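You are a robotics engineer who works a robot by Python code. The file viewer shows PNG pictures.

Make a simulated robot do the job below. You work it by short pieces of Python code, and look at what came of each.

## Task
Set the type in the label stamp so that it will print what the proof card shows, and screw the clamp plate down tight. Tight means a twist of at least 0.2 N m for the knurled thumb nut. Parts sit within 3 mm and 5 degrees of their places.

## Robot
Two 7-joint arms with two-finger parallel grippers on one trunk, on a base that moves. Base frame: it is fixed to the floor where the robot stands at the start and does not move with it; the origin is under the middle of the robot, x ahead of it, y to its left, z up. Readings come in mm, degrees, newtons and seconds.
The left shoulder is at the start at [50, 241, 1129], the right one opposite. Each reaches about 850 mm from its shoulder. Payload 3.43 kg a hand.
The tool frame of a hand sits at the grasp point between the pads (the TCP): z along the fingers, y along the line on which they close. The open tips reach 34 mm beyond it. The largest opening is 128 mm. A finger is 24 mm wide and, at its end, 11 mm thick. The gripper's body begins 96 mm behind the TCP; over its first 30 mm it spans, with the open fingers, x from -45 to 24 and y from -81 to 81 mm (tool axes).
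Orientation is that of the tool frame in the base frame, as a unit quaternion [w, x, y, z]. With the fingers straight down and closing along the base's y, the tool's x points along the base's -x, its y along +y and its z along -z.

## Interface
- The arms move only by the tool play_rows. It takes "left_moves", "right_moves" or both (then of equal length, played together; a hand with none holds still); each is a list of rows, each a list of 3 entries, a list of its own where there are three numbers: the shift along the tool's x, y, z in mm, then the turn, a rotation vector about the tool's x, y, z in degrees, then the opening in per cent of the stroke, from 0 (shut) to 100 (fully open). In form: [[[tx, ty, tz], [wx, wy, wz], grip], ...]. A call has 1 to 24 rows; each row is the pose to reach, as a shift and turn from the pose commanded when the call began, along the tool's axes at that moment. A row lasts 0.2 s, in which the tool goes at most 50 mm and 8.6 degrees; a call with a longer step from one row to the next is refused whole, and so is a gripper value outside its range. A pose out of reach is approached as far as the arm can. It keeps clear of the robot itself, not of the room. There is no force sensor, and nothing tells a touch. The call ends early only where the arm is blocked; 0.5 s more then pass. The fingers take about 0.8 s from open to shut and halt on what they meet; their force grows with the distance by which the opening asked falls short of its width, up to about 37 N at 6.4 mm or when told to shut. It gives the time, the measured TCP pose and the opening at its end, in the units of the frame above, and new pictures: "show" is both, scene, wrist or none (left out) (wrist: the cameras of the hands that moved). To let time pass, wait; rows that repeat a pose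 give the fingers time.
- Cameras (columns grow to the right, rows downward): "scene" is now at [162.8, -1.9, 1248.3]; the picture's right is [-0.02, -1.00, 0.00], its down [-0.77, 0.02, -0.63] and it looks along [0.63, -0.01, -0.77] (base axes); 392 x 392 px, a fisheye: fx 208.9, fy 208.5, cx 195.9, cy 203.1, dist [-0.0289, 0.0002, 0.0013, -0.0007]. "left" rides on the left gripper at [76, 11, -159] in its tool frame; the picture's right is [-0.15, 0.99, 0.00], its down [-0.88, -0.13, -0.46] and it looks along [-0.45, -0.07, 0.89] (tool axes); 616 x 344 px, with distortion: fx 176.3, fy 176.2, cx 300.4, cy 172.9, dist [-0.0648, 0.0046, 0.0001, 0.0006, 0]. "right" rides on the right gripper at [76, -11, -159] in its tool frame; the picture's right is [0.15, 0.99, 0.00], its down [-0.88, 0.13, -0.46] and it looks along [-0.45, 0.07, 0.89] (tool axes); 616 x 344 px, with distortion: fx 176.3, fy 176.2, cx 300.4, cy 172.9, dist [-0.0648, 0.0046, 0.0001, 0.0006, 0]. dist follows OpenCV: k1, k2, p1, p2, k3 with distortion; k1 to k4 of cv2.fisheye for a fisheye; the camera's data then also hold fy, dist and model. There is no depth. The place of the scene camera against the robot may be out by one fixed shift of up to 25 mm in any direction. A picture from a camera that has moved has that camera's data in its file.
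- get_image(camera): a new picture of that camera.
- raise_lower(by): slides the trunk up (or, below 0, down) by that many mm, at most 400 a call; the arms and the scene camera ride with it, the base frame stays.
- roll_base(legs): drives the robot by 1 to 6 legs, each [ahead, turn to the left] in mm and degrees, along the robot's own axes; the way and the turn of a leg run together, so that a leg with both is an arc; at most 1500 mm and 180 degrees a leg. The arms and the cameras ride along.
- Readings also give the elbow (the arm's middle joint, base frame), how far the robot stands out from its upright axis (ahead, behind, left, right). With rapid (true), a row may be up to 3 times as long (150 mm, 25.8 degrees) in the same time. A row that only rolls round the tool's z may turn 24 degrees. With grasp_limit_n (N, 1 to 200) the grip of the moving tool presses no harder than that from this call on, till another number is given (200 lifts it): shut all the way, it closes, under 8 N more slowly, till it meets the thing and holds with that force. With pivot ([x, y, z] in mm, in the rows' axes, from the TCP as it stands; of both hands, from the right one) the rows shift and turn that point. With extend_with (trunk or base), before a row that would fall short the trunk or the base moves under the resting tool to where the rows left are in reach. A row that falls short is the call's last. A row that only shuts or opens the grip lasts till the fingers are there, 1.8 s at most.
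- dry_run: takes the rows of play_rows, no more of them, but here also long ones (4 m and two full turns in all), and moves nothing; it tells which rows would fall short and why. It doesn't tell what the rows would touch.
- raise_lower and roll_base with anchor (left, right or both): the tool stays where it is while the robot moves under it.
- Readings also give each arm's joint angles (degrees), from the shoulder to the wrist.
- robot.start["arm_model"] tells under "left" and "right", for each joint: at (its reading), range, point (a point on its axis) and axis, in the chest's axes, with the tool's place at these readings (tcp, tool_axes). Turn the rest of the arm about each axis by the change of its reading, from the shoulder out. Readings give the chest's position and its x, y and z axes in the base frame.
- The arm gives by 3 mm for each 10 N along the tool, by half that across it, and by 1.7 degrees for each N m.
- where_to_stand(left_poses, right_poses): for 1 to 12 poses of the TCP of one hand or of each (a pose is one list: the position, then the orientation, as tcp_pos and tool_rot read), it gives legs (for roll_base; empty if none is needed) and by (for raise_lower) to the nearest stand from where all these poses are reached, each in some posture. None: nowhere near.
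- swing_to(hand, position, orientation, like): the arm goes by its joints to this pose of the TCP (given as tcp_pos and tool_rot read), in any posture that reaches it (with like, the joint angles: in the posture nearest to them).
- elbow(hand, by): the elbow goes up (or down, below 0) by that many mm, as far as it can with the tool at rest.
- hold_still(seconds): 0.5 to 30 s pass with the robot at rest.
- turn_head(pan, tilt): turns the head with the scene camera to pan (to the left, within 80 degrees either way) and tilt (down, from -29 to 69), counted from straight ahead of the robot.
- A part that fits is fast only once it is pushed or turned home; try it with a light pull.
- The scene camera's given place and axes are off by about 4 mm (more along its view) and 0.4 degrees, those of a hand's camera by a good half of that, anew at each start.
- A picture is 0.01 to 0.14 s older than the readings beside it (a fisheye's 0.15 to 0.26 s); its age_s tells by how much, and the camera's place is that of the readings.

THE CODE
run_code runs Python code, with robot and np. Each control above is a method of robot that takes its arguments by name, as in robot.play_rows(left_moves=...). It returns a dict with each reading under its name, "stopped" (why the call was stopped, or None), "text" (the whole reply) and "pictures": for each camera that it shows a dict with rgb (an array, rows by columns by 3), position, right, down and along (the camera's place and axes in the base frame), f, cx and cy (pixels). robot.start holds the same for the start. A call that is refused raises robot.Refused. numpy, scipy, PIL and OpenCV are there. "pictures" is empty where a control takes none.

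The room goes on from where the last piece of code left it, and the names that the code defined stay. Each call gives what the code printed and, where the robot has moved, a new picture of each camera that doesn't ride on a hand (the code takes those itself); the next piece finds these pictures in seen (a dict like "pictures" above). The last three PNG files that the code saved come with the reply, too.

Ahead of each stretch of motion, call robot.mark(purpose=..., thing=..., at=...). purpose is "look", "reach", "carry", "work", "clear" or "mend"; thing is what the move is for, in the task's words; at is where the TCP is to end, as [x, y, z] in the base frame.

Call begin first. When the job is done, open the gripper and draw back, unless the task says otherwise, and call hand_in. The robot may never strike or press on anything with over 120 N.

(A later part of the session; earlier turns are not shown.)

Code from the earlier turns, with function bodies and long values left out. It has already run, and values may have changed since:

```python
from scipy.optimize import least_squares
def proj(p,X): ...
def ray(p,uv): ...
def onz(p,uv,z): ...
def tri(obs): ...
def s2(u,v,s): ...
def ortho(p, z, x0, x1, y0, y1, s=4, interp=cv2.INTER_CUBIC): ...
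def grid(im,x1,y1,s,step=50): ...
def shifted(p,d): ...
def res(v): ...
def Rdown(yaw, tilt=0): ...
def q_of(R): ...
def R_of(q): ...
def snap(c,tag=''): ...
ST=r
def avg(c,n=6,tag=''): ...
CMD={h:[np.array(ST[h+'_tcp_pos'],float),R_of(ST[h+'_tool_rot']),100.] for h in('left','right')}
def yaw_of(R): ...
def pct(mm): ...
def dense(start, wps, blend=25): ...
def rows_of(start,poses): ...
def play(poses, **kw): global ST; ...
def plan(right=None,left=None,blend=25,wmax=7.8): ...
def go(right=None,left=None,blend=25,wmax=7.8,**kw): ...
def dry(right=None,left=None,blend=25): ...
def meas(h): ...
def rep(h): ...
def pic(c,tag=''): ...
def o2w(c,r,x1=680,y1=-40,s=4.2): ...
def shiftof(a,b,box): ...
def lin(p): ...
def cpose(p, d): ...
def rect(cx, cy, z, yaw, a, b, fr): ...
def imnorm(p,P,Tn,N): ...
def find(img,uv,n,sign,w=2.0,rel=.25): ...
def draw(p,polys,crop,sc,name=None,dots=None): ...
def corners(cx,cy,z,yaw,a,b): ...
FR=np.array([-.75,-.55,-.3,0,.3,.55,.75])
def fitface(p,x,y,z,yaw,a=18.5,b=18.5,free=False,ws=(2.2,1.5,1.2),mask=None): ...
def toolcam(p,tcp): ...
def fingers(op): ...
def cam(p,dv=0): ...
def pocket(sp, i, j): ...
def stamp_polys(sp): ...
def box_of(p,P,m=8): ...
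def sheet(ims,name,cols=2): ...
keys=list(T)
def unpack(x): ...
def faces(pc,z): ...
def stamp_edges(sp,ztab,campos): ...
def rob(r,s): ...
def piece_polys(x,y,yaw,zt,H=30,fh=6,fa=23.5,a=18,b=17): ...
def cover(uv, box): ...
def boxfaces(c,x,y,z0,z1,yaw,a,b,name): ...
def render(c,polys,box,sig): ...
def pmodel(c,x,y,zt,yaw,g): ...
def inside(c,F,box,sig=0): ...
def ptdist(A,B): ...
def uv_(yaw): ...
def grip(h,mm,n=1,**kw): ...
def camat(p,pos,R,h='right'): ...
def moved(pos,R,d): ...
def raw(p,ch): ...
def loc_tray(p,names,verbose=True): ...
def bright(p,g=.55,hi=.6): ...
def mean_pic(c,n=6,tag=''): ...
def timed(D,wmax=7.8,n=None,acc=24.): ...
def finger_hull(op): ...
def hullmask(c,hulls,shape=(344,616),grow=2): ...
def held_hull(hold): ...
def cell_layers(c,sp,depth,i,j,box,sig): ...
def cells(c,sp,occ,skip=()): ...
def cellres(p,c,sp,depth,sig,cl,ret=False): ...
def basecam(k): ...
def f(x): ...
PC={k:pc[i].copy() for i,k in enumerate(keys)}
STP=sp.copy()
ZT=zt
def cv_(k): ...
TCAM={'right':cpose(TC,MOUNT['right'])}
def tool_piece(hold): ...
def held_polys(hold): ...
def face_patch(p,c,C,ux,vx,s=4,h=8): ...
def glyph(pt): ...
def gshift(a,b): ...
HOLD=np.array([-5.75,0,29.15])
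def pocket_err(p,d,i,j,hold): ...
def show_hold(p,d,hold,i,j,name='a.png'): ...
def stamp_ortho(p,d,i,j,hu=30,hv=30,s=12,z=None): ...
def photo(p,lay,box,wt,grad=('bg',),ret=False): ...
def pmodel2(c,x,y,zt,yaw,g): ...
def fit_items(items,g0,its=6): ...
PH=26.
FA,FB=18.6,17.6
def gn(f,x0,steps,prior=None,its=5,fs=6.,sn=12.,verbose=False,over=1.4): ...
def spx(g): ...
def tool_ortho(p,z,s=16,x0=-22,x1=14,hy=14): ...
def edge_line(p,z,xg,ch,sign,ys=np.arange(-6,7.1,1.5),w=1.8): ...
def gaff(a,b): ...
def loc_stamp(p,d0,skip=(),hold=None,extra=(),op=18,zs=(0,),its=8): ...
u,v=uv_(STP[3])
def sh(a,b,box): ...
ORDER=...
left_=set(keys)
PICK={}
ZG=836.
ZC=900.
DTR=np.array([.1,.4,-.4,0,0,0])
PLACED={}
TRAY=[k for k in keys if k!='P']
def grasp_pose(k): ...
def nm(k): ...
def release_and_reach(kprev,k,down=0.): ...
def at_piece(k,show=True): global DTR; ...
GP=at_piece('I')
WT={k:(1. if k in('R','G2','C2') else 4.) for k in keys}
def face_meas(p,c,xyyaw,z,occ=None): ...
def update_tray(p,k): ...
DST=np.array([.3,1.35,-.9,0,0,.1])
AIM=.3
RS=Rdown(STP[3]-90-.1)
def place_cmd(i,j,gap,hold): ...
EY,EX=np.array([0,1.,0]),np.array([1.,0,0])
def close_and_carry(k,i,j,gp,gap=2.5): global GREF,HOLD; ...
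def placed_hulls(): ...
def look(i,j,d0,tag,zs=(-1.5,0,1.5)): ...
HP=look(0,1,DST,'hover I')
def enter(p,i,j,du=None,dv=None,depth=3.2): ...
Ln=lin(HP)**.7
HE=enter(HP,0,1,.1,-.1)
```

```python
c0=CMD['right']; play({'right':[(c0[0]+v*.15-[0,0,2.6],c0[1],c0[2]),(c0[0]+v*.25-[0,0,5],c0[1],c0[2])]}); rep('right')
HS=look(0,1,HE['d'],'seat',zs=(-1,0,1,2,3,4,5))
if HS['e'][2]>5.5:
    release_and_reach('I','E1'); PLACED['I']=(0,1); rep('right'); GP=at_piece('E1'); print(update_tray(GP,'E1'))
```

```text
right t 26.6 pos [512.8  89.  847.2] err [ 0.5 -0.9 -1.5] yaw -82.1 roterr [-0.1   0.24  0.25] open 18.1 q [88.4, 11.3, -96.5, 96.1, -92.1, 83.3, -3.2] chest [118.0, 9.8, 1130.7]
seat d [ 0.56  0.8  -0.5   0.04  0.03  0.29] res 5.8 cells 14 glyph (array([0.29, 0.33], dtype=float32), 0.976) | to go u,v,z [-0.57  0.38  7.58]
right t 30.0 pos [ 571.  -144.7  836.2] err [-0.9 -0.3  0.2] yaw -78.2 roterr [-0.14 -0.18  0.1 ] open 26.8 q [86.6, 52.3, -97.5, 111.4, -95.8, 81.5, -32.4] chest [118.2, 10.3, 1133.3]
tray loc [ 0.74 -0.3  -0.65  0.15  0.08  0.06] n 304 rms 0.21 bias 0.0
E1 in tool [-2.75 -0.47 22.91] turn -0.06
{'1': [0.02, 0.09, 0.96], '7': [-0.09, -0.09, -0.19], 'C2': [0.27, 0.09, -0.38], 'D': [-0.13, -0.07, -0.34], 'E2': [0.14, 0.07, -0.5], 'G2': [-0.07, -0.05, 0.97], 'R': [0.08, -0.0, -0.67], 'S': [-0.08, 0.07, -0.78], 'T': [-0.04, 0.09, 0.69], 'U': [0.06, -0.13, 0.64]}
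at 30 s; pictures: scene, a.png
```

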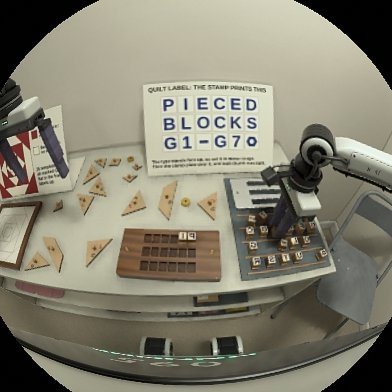

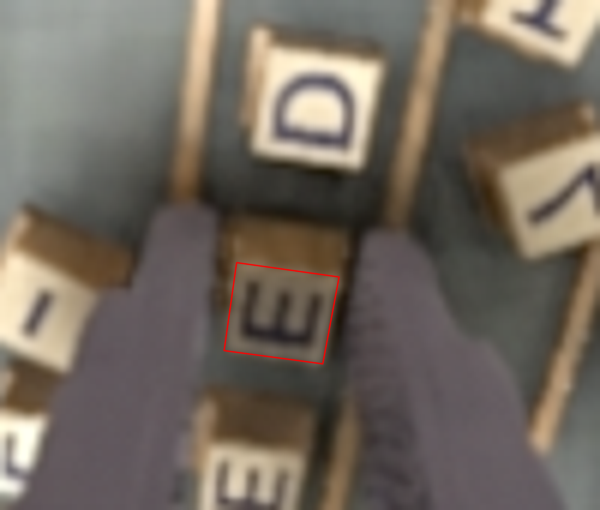

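```python
AIM=.1; AIMV=.2
def place_cmd(i,j,gap,hold):
    u,v=uv_(STP[3]); return pocket(STP,i,j)-v*(hold[0]-AIMV)+u*AIM+[0,0,gap+PH+hold[2]]-DST[:3]
def bottom_x(p):
    Ln=lin(p)**.7; return float(np.nanmean(edge_line(p,HOLD[2]+26,HOLD[0]+8.6,Ln[...,0]-Ln[...,2],-1))-HOLD[0])
def insert(p,i,j,du=None,dv=None,depth=7.6):
    u,v=uv_(STP[3]); e=p['e']; c0=CMD['right']
    du=e@u+AIM if du is None else du; dv=e@v+AIMV if dv is None else dv
    lat=u*du+v*dv; top=min(0,e[2]+1.8); dz=e[2]-depth
    zs=([top]*(2 if np.linalg.norm(lat)>.5 else 1) if np.linalg.norm(lat)>.15 else [])+list(np.linspace(top,dz,5)[1:])
    play({'right':[(c0[0]+lat+[0,0,z],c0[1],c0[2]) for z in zs]}); rep('right')
    return look(i,j,p['d'],'seat',zs=(-1,0,1,2,3,4,5,6,7,8))
HIST=[]
def do_place(k,i,j,gp):
    global DST,HP,HS
    if not close_and_carry(k,i,j,gp): return False
    HP=look(i,j,DST,'hover '+k); print('bottom edge',round(bottom_x(HP),2))
    if np.linalg.norm(HP['e'][:2])>1.8 or not -5<HP['e'][2]<-.6: print('stop: check hover'); return False
    DST=DST+(HP['d']-DST)*.6
    HS=insert(HP,i,j); HIST.append((k,HP,HS))
    return HS['e'][2]>5.8
def step(n):
    global GP
    k,i,j=ORDER[n]
    if not do_place(k,i,j,GP): print('NOT seated',k); return False
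    if n+1<len(ORDER):
        k2=ORDER[n+1][0]; release_and_reach(k,k2); PLACED[k]=(i,j); rep('right')
        import shutil; shutil.copy('a.png','b.png'); GP=at_piece(k2); update_tray(GP,k2)
    return True
step(2)
```

```text
right t 33.9 pos [509.2 110.5 856.6] err [-0.1  0.4 -2.3] yaw -82.5 roterr [-0.17  0.15 -0.07] open 18.2 q [87.3, 7.5, -94.9, 92.6, -92.8, 85.1, -2.6] chest [117.6, 8.8, 1136.8]
hover E1 d [ 0.66  0.76 -2.89 -0.28  0.08  0.03] res 6.1 cells 13 glyph (array([-0.21,  0.27], dtype=float32), 0.949) | to go u,v,z [-0.28  0.66 -0.52]
bottom edge 8.69
stop: check hover
NOT seated E1
at 34 s; pictures: scene, a.png
```

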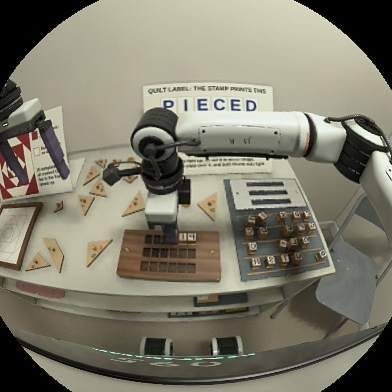

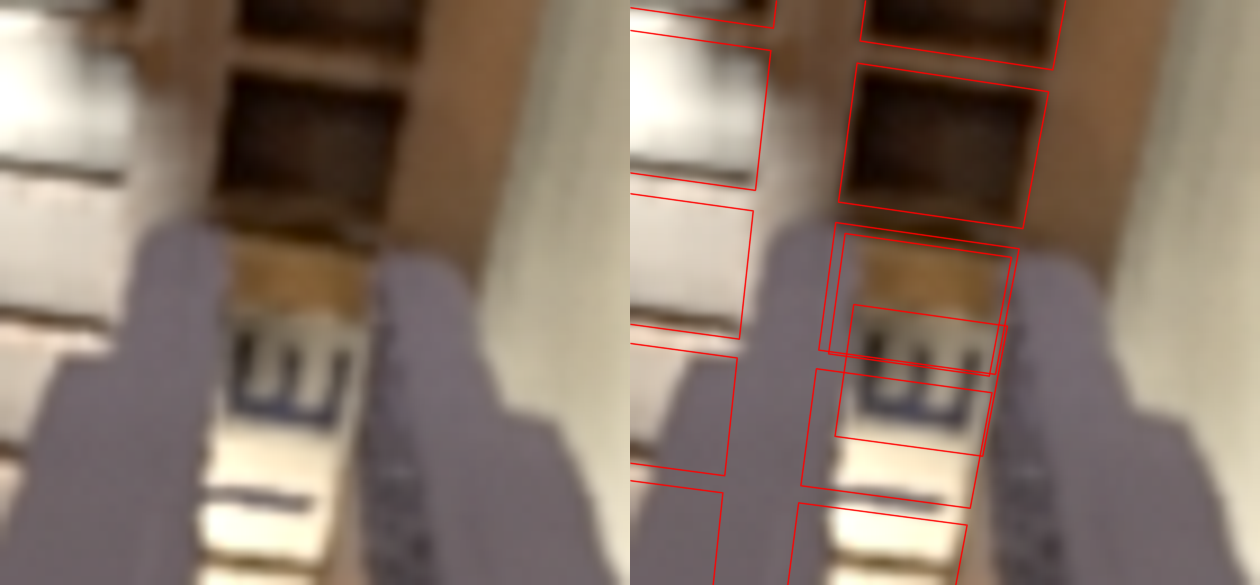

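```python
def insert(p,i,j,du=None,dv=None,depth=7.6):
    u,v=uv_(STP[3]); e=p['e']; c0=CMD['right']; gs=p.get('gs',np.zeros(2))
    du=e@u+AIM-.5*gs[0] if du is None else du; dv=e@v+AIMV-.6*gs[1] if dv is None else dv
    lat=u*du+v*dv; top=min(.8,e[2]+1.8); dz=e[2]-depth
    zs=([top]*(2 if np.linalg.norm(lat)>.5 else 1) if np.linalg.norm(lat)>.15 else [])+list(np.linspace(top,dz,5)[1:])
    print('shift u,v',round(du,2),round(dv,2))
    play({'right':[(c0[0]+lat+[0,0,z],c0[1],c0[2]) for z in zs]}); rep('right')
    return look(i,j,p['d'],'seat',zs=(-1,0,1,2,3,4,5,6,7,8))
def look(i,j,d0,tag,zs=(-2.4,-1.2,0,1.2,2.4)):
    p=mean_pic('right',4,tag); d,sd,er,n=loc_stamp(p,d0,skip=list(PLACED.values()),hold=HOLD,extra=placed_hulls(),zs=zs)
    g=glyph(face_patch(p,TCAM['right'],HOLD,EY,EX))
    try: gs=gshift(GREF,g); p['gs']=gs[0] if gs[1]>.85 else np.zeros(2)
    except Exception as ex: gs=None
    e=pocket_err(p,d,i,j,HOLD); u,v=uv_(STP[3]); print(tag,'d',d.round(2),'res %.1f'%er,'cells',n,'glyph',gs,'| to go u,v,z',np.round([e@u,e@v,e[2]],2))
    p['d']=d; p['e']=e; p['hold']=HOLD.copy(); show_hold(p,d,HOLD,i,j); return p
HP['gs']=np.array([-.21,.27]); DST=DST+(HP['d']-DST)*.5
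HS=insert(HP,0,2); HIST.append(('E1',HP,HS))
```

```text
shift u,v -0.08 0.7
right t 35.4 pos [509.3 110.  849.8] err [ 0.2 -0.8 -1. ] yaw -82.5 roterr [-0.41  0.05 -0.07] open 18.2 q [86.7, 7.2, -95.4, 92.2, -93.5, 84.7, -2.6] chest [117.5, 8.6, 1136.8]
seat d [ 0.59  0.58 -1.41 -0.19 -0.02  0.07] res 6.3 cells 12 glyph (array([-0.21,  0.31], dtype=float32), 0.96) | to go u,v,z [-0.21  0.06  6.13]
at 35 s; pictures: scene, a.png
```

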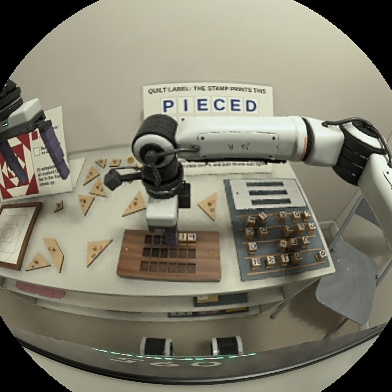

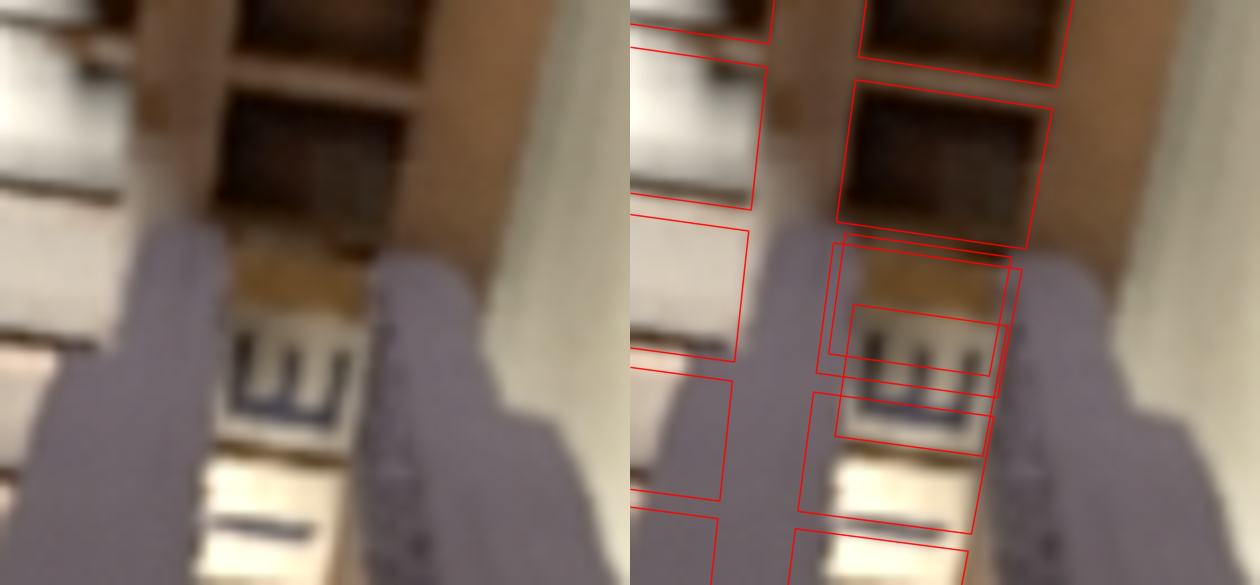

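```python
import shutil
def do_place(k,i,j,gp):
    global DST,HP,HS
    if not close_and_carry(k,i,j,gp,gap=3.3): return False
    HP=look(i,j,DST,'hover '+k); print('bottom edge',round(bottom_x(HP),2)); shutil.copy('a.png','c.png')
    if np.linalg.norm(HP['e'][:2])>1.8 or not -6.5<HP['e'][2]<-.2: print('stop: check hover'); return False
    DST=DST+(HP['d']-DST)*.5
    HS=insert(HP,i,j,depth=8.); HIST.append((k,HP,HS))
    return HS['e'][2]>5.5
def fetch(n):
    global GP
    k,i,j=ORDER[n-1]; k2=ORDER[n][0]; release_and_reach(k,k2); PLACED[k]=(i,j); rep('right'); GP=at_piece(k2); update_tray(GP,k2); shutil.copy('a.png','b.png')
    h=GP['hold']; return abs(h[1])<2 and abs(h[0]+PICK[k2][1])<2 and abs(h[2]-23)<3
def step(n):
    if not fetch(n): print('stop: check grasp'); return False
    ok=do_place(*ORDER[n],GP); print(ORDER[n],'seated' if ok else 'NOT seated'); return ok
step(3)
```

```text
right t 39.8 pos [ 635.  -248.4  834.1] err [-0.4 -0.6 -1.9] yaw -78.8 roterr [-0.16 -0.02 -0.08] open 26.9 q [83.9, 60.7, -93.9, 97.1, -94.2, 81.3, -54.7] chest [117.2, 10.2, 1138.0]
tray loc [-0.26  0.79 -0.96  0.04  0.01 -0.1 ] n 304 rms 0.22 bias -0.06
C1 in tool [-3.97  0.28 22.61] turn 0.1
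right t 44.2 pos [505.2 133.6 859.7] err [-0.9  0.6 -0.7] yaw -82.3 roterr [0.   0.   0.09] open 17.9 q [87.3, 3.5, -94.5, 88.8, -92.6, 85.4, -2.5] chest [118.3, 8.9, 1137.0]
hover C1 d [-0.14  0.66 -1.87  0.03 -0.01  0.22] res 6.3 cells 10 glyph (array([-0.25, -0.32], dtype=float32), 0.968) | to go u,v,z [ 0.55  0.09 -3.33]
bottom edge 8.13
shift u,v 0.77 0.48
right t 45.6 pos [505.7 134.4 847.1] err [-1.1  0.9 -2. ] yaw -82.3 roterr [-0.16 -0.01  0.09] open 17.9 q [86.4, 3.1, -95.3, 88.2, -93.5, 84.6, -2.7] chest [118.4, 8.9, 1136.9]
seat d [ 0.02  0.78 -1.12 -0.05 -0.03  0.22] res 6.8 cells 9 glyph (array([-0.26, -0.3 ], dtype=float32), 0.97) | to go u,v,z [-0.41 -0.43  7.25]
('C1', 0, 3) seated
at 46 s; pictures: scene, b.png, c.png, a.png
```

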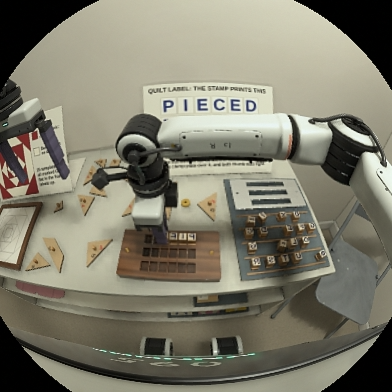

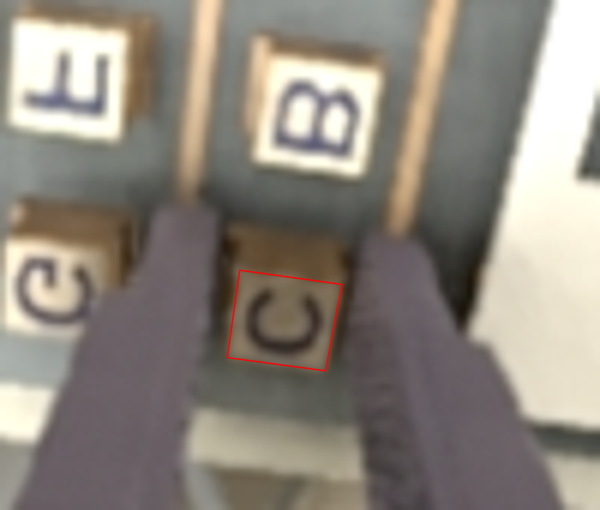

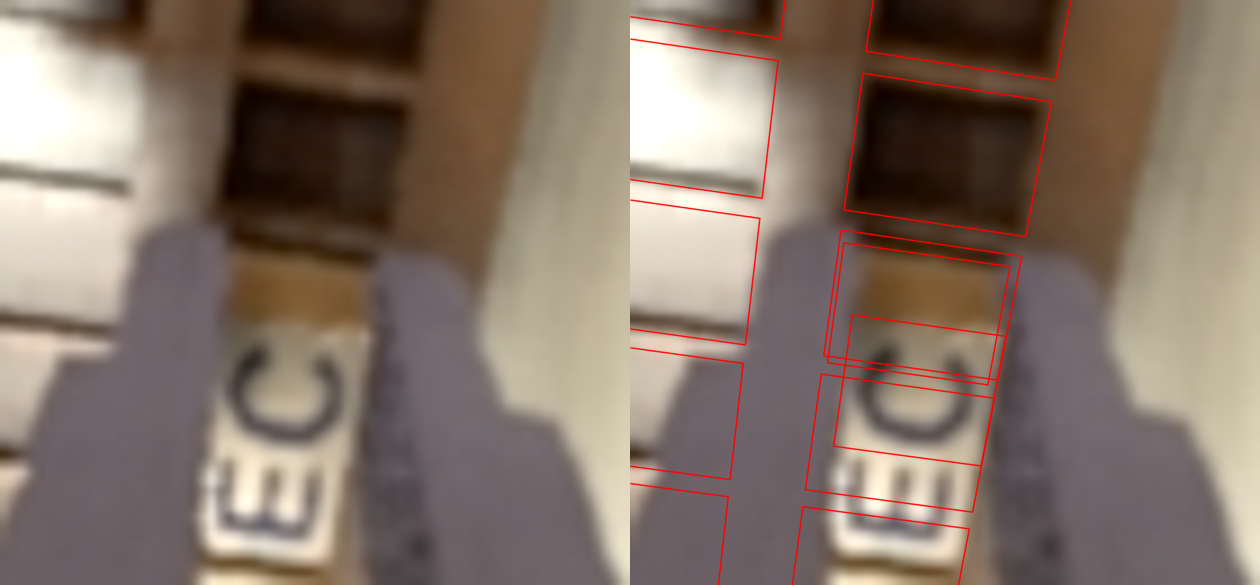

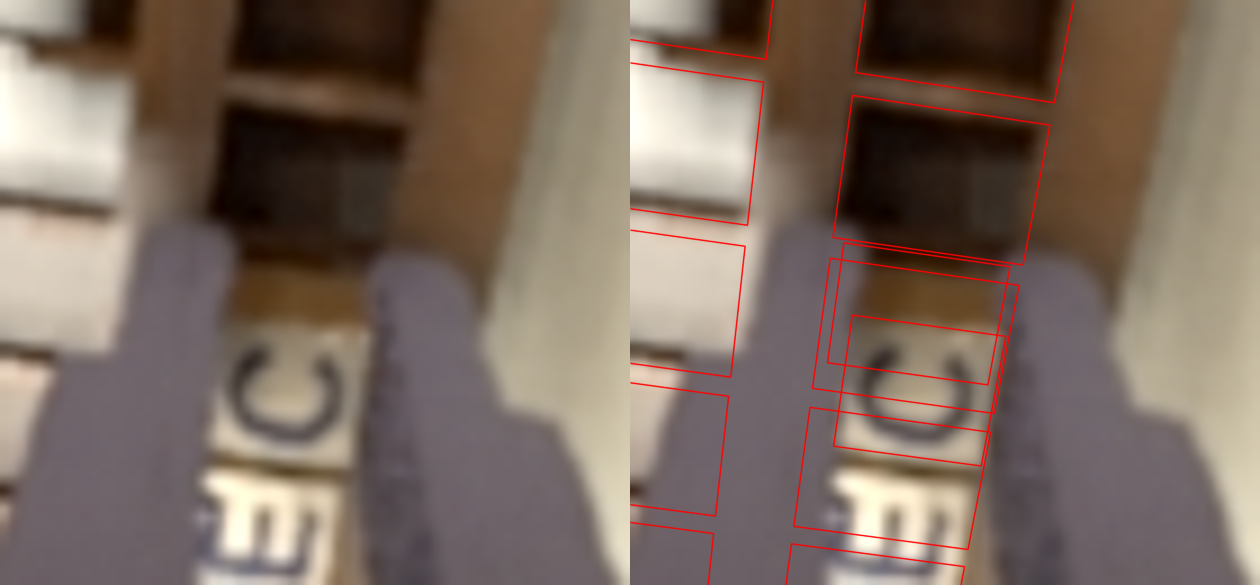

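```python
step(4)
```

```text
right t 49.6 pos [ 579.8 -181.4  835.7] err [ 0.5  0.2 -0.3] yaw -78.5 roterr [ 0.    0.   -0.21] open 26.8 q [84.0, 57.7, -95.4, 110.7, -96.8, 81.5, -38.3] chest [116.8, 9.6, 1139.6]
tray loc [ 0.25  0.87 -0.73  0.21  0.08 -0.12] n 357 rms 0.21 bias -0.05
E2 in tool [-4.02 -0.22 22.82] turn 0.12
right t 53.6 pos [502.6 154.2 860.3] err [-0.9 -0.3 -0.3] yaw -82.3 roterr [-0.08 -0.09  0.09] open 18.2 q [87.8, -0.7, -94.9, 84.3, -91.7, 85.1, -2.9] chest [117.4, 10.0, 1135.2]
hover E2 d [ 0.3   1.01 -1.95 -0.1   0.    0.16] res 4.8 cells 7 glyph (array([-0.16,  0.43], dtype=float32), 0.975) | to go u,v,z [-0.24 -0.25 -3.24]
bottom edge 8.47
shift u,v -0.06 -0.31
right t 55.0 pos [502.9 154.3 848.5] err [-0.6  0.1 -0.8] yaw -82.3 roterr [-0.08 -0.09  0.09] open 18.2 q [86.8, -0.7, -95.8, 84.1, -92.6, 84.1, -3.0] chest [117.5, 10.0, 1135.1]
seat d [ 0.11  0.65 -1.96 -0.09 -0.08  0.16] res 4.9 cells 6 glyph (array([-0.14,  0.42], dtype=float32), 0.978) | to go u,v,z [-0.02  0.38  8.01]
('E2', 0, 4) seated
at 55 s; pictures: scene, b.png, c.png, a.png
```

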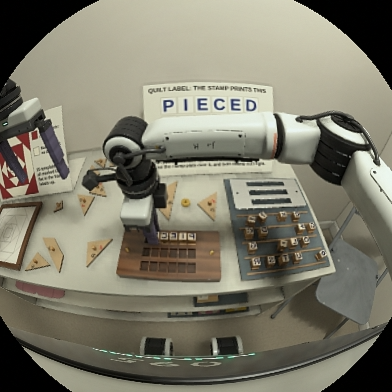

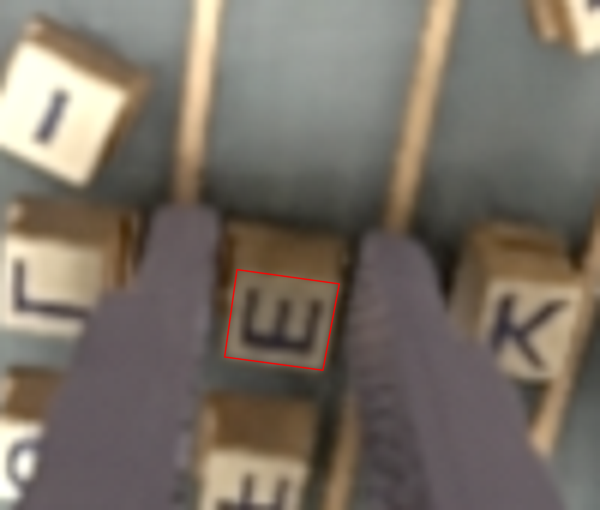

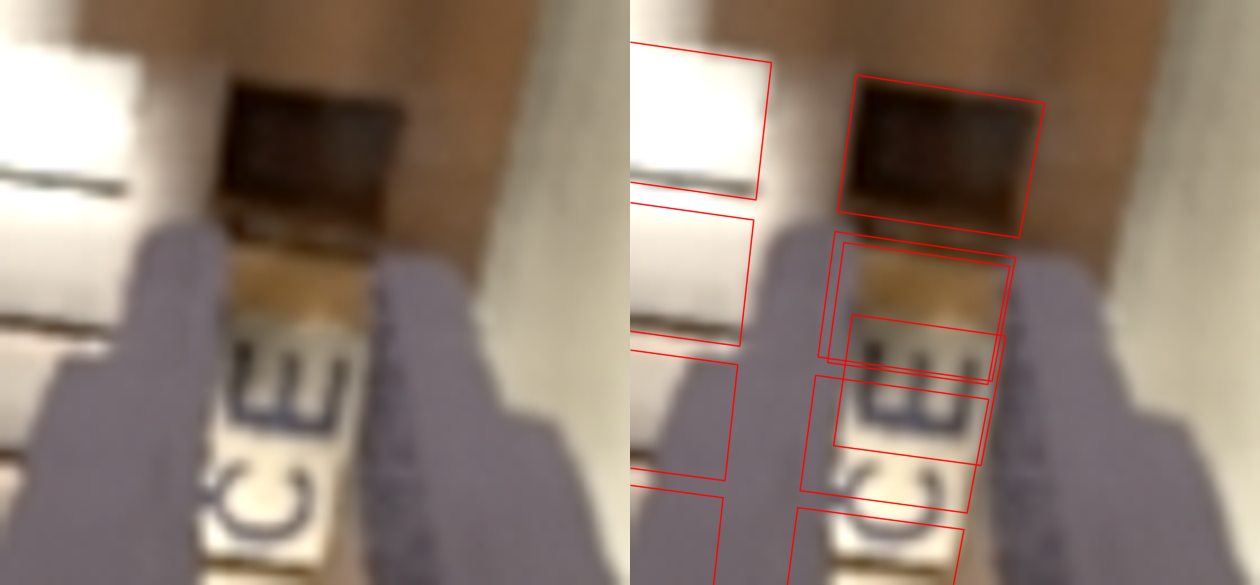

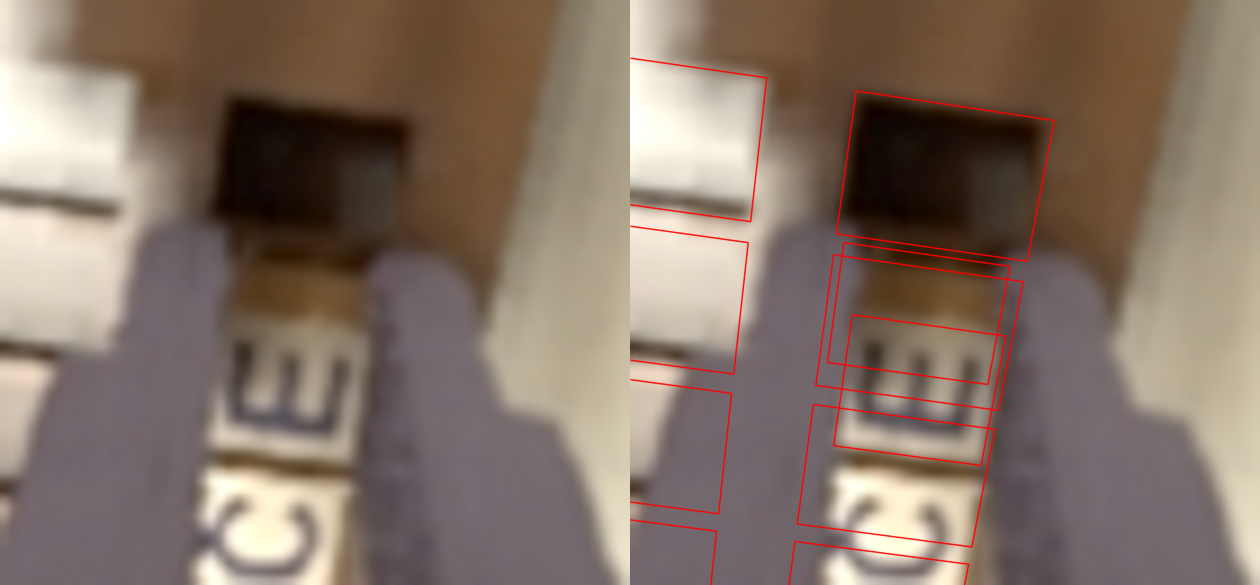

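```python
step(5)
draw(camat(HP,*moved(*HP['cmd'][:2],HP['d'])),[],(200,0,420,200),6,'c.png');
```

```text
right t 59.2 pos [ 627.3 -209.7  835.1] err [-0.6  0.9 -0.9] yaw -78.6 roterr [-0.18  0.15 -0.02] open 27.1 q [85.8, 56.6, -96.6, 99.2, -93.9, 80.6, -48.8] chest [118.0, 10.1, 1140.1]
tray loc [ 0.18  1.64 -0.68  0.06  0.05  0.09] n 279 rms 0.22 bias -0.02
B in tool [-4.73 -0.31 22.89] turn -0.09
right t 63.4 pos [479.3  64.5 858.8] err [ 0.1 -0.6 -1.9] yaw -82.3 roterr [-0.08 -0.09  0.09] open 17.9 q [88.7, 15.6, -95.4, 107.1, -92.9, 84.9, 3.6] chest [118.3, 9.1, 1131.7]
hover B d [-0.16  0.9  -0.8  -0.28  0.18  0.19] res 5.4 cells 11 glyph (array([-0.4 ,  0.57], dtype=float32), 0.962) | to go u,v,z [ 0.48 -0.01 -4.43]
bottom edge 8.57
shift u,v 0.78 -0.15
right t 64.8 pos [479.1  64.  847.5] err [-0.9 -1.  -0.7] yaw -82.3 roterr [-0.08 -0.09  0.09] open 17.9 q [87.6, 15.5, -96.4, 106.6, -94.2, 84.0, 3.4] chest [118.3, 9.1, 1131.7]
seat d [-0.27  1.14 -0.46 -0.29  0.16  0.15] res 5.2 cells 11 glyph (array([-0.41,  0.53], dtype=float32), 0.971) | to go u,v,z [-0.24 -0.1   7.65]
('B', 1, 0) seated
at 65 s; pictures: scene, b.png, a.png, c.png
```

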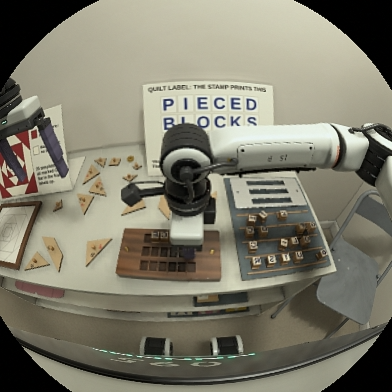

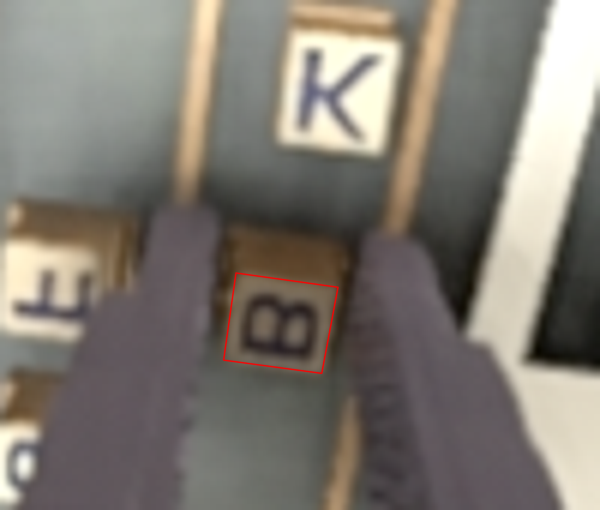

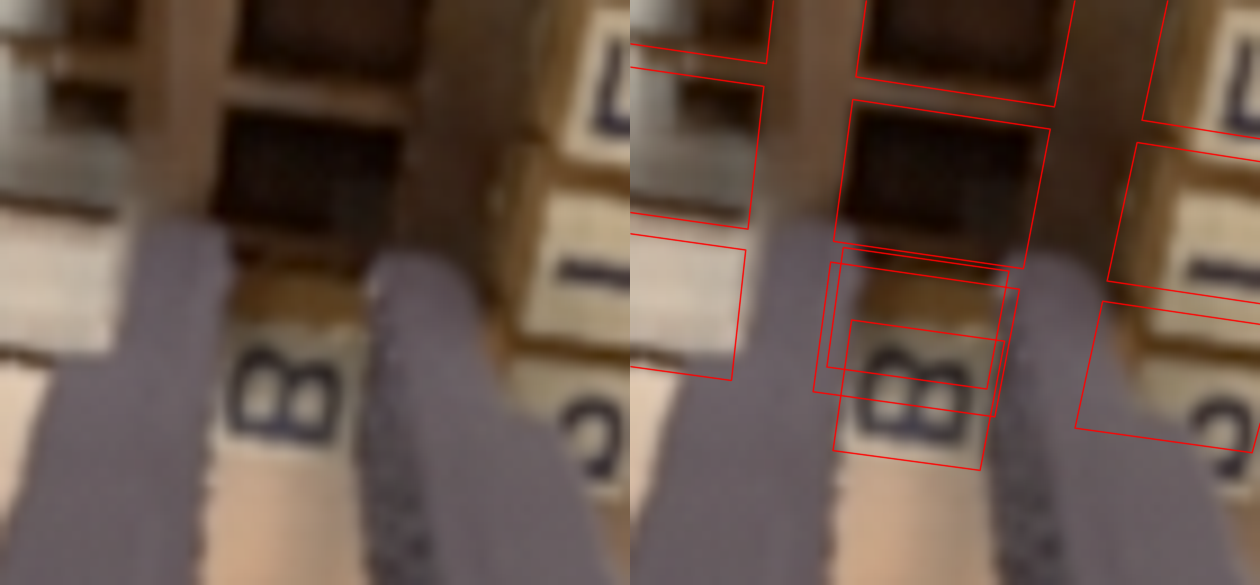

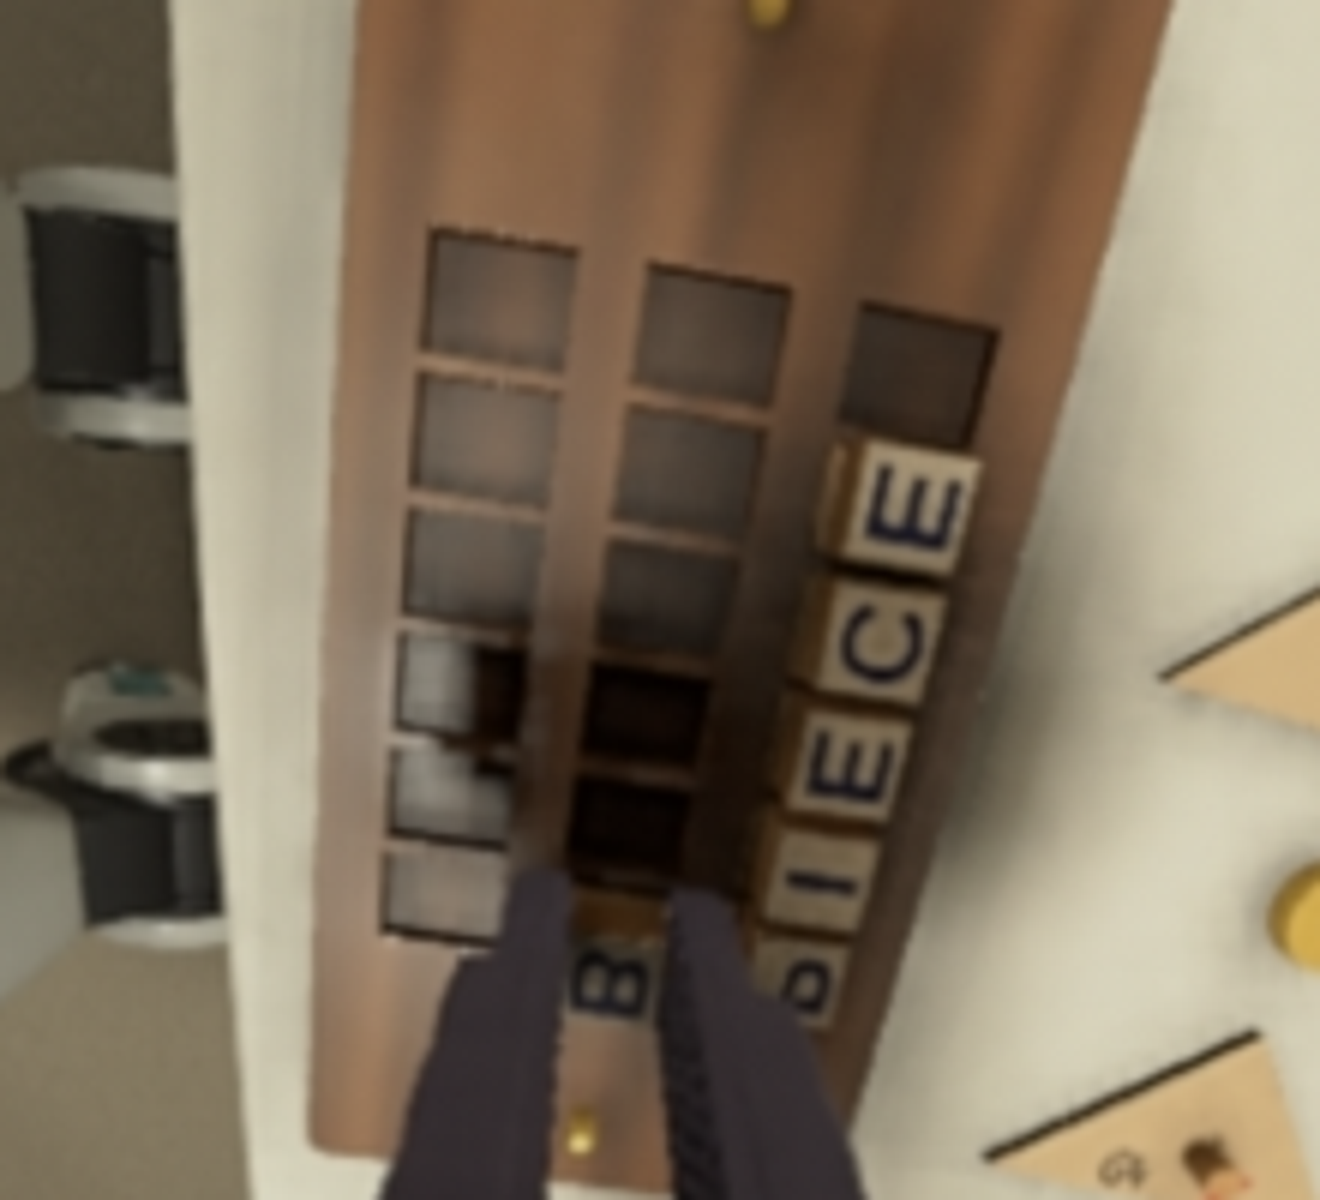

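```python
step(6) and step(7)
```

```text
right t 68.4 pos [ 538.3 -190.   836.1] err [ 0.1 -0.2  0.1] yaw -78.1 roterr [-0.25  0.06  0.23] open 26.8 q [84.8, 62.8, -96.4, 120.4, -97.8, 82.0, -33.8] chest [117.6, 9.9, 1134.8]
tray loc [-0.06  1.01 -0.47  0.    0.1   0.23] n 304 rms 0.18 bias -0.01
L in tool [-4.14  0.05 23.1 ] turn -0.23
right t 72.4 pos [476.6  85.6 859.2] err [ 0.  -0.2 -1.1] yaw -82.1 roterr [-0.18  0.31  0.25] open 17.8 q [87.9, 11.6, -95.0, 103.3, -93.0, 85.3, 3.6] chest [117.6, 8.9, 1135.8]
hover L d [ 0.2   0.83  0.1  -0.3   0.16  0.33] res 5.9 cells 9 glyph (array([-0.2 ,  0.08], dtype=float32), 0.978) | to go u,v,z [-0.1   0.15 -4.78]
bottom edge 8.36
shift u,v 0.1 0.3
right t 73.7 pos [476.3  85.9 846.2] err [-0.3 -0.2 -1.4] yaw -82.1 roterr [-0.17  0.15  0.25] open 17.8 q [86.8, 11.5, -96.1, 102.8, -94.3, 84.2, 3.5] chest [117.5, 8.9, 1135.8]
seat d [ 0.39  1.1  -0.23 -0.29  0.18  0.35] res 5.5 cells 9 glyph (array([-0.2 ,  0.11], dtype=float32), 0.98) | to go u,v,z [-0.41 -0.41  8.33]
('L', 1, 1) seated
right t 77.7 pos [ 544.2 -228.3  835.2] err [-1.4 -1.2 -0.8] yaw -78.8 roterr [-0.18  0.15 -0.23] open 26.9 q [85.2, 68.6, -96.9, 119.0, -97.1, 81.1, -40.5] chest [117.5, 8.9, 1135.9]
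tray loc [ 0.05  0.69  0.07 -0.07  0.13 -0.15] n 224 rms 0.19 bias -0.04
O in tool [-3.78  0.05 23.64] turn 0.15
right t 81.9 pos [473. 107. 859.] err [-0.7  0.2 -1.2] yaw -82.5 roterr [ 0.01 -0.16 -0.07] open 17.5 q [88.8, 7.7, -95.2, 100.1, -92.1, 85.0, 4.6] chest [117.4, 10.5, 1130.9]
hover O d [-0.27  1.1  -0.31 -0.15  0.11 -0.25] res 5.3 cells 7 glyph (array([-0.19,  0.11], dtype=float32), 0.954) | to go u,v,z [ 0.39 -0.36 -3.63]
bottom edge 8.14
shift u,v 0.58 -0.23
right t 83.5 pos [474.9 106.7 847.3] err [ 0.6  0.  -1.2] yaw -82.5 roterr [ 0.01 -0.16 -0.07] open 17.5 q [87.7, 7.6, -97.0, 99.5, -93.4, 83.2, 4.3] chest [118.3, 10.2, 1135.1]
seat d [-0.1   0.88 -0.29 -0.13  0.06 -0.04] res 5.0 cells 7 glyph (array([-0.17,  0.08], dtype=float32), 0.965) | to go u,v,z [-0.4   0.09  7.97]
('O', 1, 2) seated
at 83 s; pictures: scene, b.png, c.png, a.png
```

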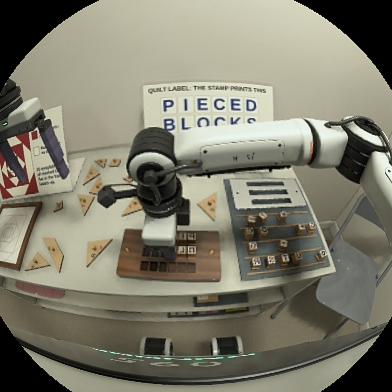

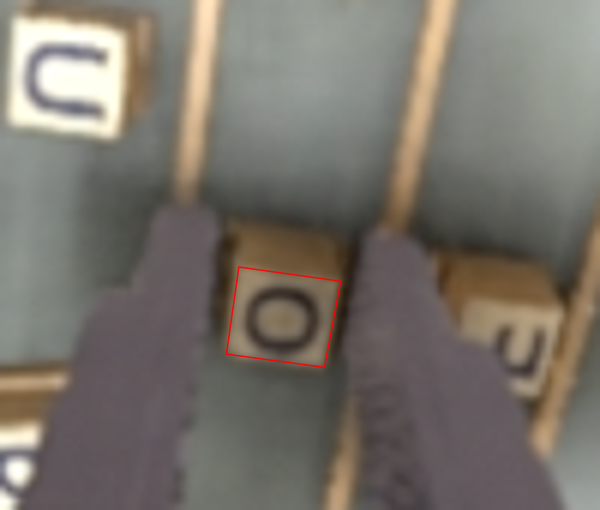

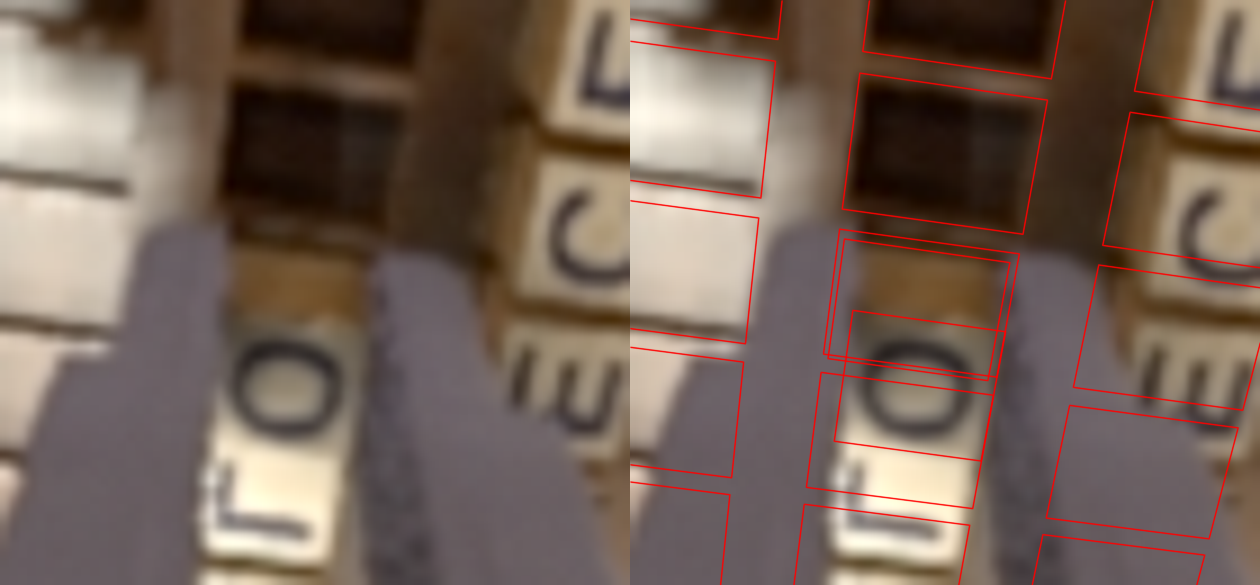

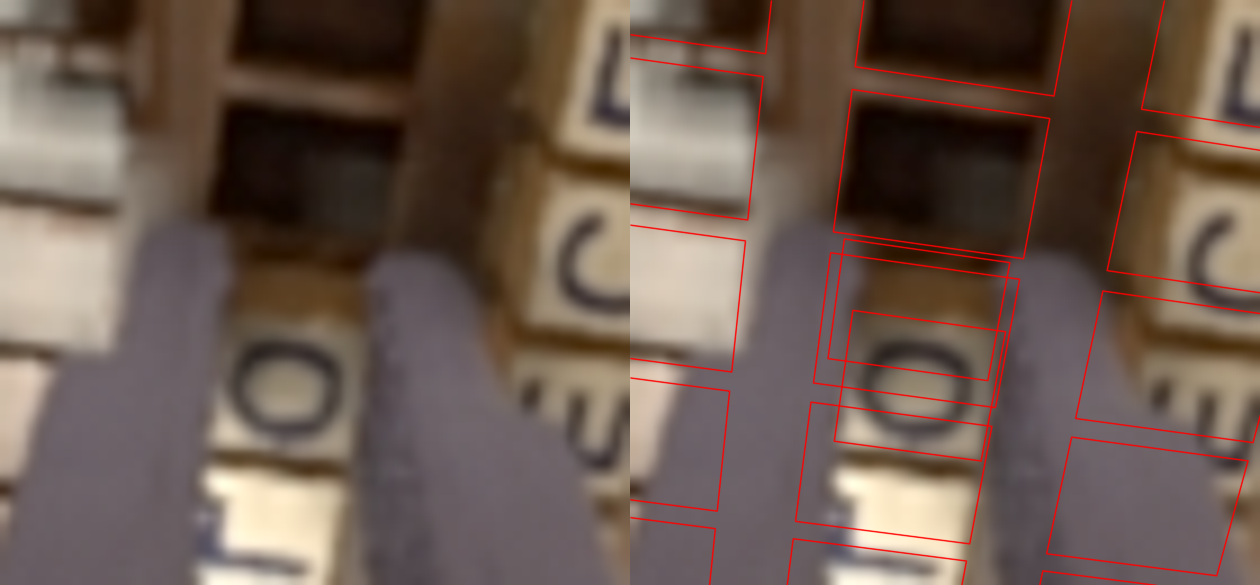

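```python
u,v=uv_(STP[3]); SC=STP[:3].copy()
def uvz(X): X=np.atleast_2d(X)-SC; return np.c_[X@u,X@v,X[:,2]]
def visible(uv,occ):
    ii=uv.round().astype(int); ok=(ii[:,0]>3)&(ii[:,0]<612)&(ii[:,1]>3)&(ii[:,1]<340); ii=np.clip(ii,0,[615,343]); return ok&~occ[ii[:,1],ii[:,0]]
OUT=np.array([61.5,-61.5,119,-119.])
def outer(O):
    a=np.linspace(-108,108,28)[:,None]; b=np.linspace(-50,50,14)[:,None]
    P=np.vstack([SC+u*O[0]+v*a,SC+u*O[1]+v*a,SC+v*O[2]+u*b,SC+v*O[3]+u*b]); n=[28,28,14,14]
    return P,np.repeat([v,v,u,u],n,0),np.repeat([u,-u,v,-v],n,0),np.repeat([0,1,2,3],n)
def occ_of(p,c,placed,hold):
    hs=[np.vstack([corners(*pocket(STP,i,j)[:2],z,STP[3],20,19) for z in(STP[2],STP[2]+18.5)]) for i,j in placed]
    o=hullmask(TCAM['right'],finger_hull(18)+[held_hull(hold)],grow=3)
    return o,(hullmask(c,hs,grow=3)|o if hs else o)
done=[o[0] for o in ORDER]; FM={}
for k,hp,hs in HIST:
    pl=[(i,j) for _,i,j in ORDER[:done.index(k)]]
    for p in(hp,hs):
        c=camat(p,*moved(*p['cmd'][:2],p['d'])); o1,o2=occ_of(p,c,pl,p['hold'])
        P,Tn,N,side=outer(OUT); uv,n=imnorm(c,P,Tn,N); q,ok,g=find(lin(p)[...,2]**.7,uv,n,1,2.5,.15); ok&=visible(uv,o2)
        X=uvz(onz(c,q,SC[2])); out=[]
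        for s in range(4):
            m=ok&(side==s); val=X[m,0 if s<2 else 1]; al=X[m,1 if s<2 else 0]
            out.append('%7.2f(%2d,%.2f,sl%.2f)'%(np.median(val),m.sum(),val.std(),np.degrees(np.polyfit(al,val,1)[0])) if m.sum()>3 else '   -')
        print(k,*out)
        for kk,i,j in ORDER[:done.index(k)]:
            for z in(824.6,):
                r_=face_meas(p,c,np.r_[pocket(STP,i,j)[:2],STP[3]],z,o1)
                if r_ is not None: FM.setdefault(kk,[]).append((k,(uvz(np.r_[r_[:2],0])-uvz(pocket(STP,i,j)))[0,:2].round(2).tolist(),round(r_[2]-STP[3],1)))
for k in FM: print(k,FM[k])
```

```text
E1   62.34(14,0.27,sl0.03)  -62.40(24,0.15,sl0.04)  119.55(14,0.09,sl-0.01)    -
E1   62.44(12,0.24,sl0.06)  -62.45(24,0.18,sl-0.09)  119.78(14,0.25,sl-0.12)    -
C1   62.45(11,0.45,sl-0.10)  -62.44(22,0.18,sl-0.03)    -    -
C1   62.33(11,0.22,sl-0.07)  -62.48(21,0.17,sl-0.09)    -    -
E2   62.42( 8,0.17,sl0.18)  -62.44(19,0.16,sl0.02)    -    -
E2   62.27( 8,0.22,sl-0.26)  -62.39(18,0.15,sl-0.06)    -    -
B   62.46(23,0.25,sl0.04)  -62.70(25,0.22,sl0.08)    -    -
B   62.33(20,0.18,sl0.08)  -62.64(25,0.19,sl0.08)    -    -
L   62.81(21,0.21,sl-0.01)  -62.93(26,0.20,sl0.08)  120.34( 7,0.04,sl0.08)    -
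L   62.56(19,0.34,sl0.03)  -62.63(25,0.18,sl-0.02)  120.07( 4,0.01,sl0.00)    -
O   62.68(16,0.40,sl0.27)  -62.88(23,0.27,sl0.20)  120.10(14,0.17,sl-0.22)    -
O   62.41(15,0.21,sl0.18)  -62.75(23,0.20,sl0.05)  119.90(14,0.11,sl-0.09)    -
I [('B', [0.15, -0.01], np.float64(-0.3))]
E1 [('B', [0.07, 0.36], np.float64(1.1)), ('B', [-0.11, 0.54], np.float64(1.1)), ('L', [0.31, 0.18], np.float64(1.4))]
C1 [('B', [0.2, 0.33], np.float64(1.4)), ('B', [0.01, 0.41], np.float64(0.2)), ('L', [0.23, 0.19], np.float64(0.5)), ('L', [0.08, 0.44], np.float64(0.4)), ('O', [0.32, -0.01], np.float64(0.5))]
E2 [('B', [-0.13, 0.13], np.float64(0.6)), ('B', [-0.26, 0.14], np.float64(0.4)), ('L', [0.01, 0.44], np.float64(0.7)), ('L', [-0.26, 0.58], np.float64(0.2)), ('O', [-0.03, 0.13], np.float64(0.6)), ('O', [-0.19, 0.17], np.float64(0.9))]
at 83 s; pictures: none, as the robot has not moved
```

```python
OUT=np.array([62.5,-62.5,119.8,-119.8]); ims=[]
for k,hp,hs in HIST:
    if k in('E2','O'):
        c=camat(hp,*moved(*hp['cmd'][:2],hp['d'])); ims.append(draw(c,[corners(*SC,STP[3],125,239.6)],(200,0,400,200),4))
sheet(ims,'a.png')
```

```text
at 83 s; pictures: a.png
```

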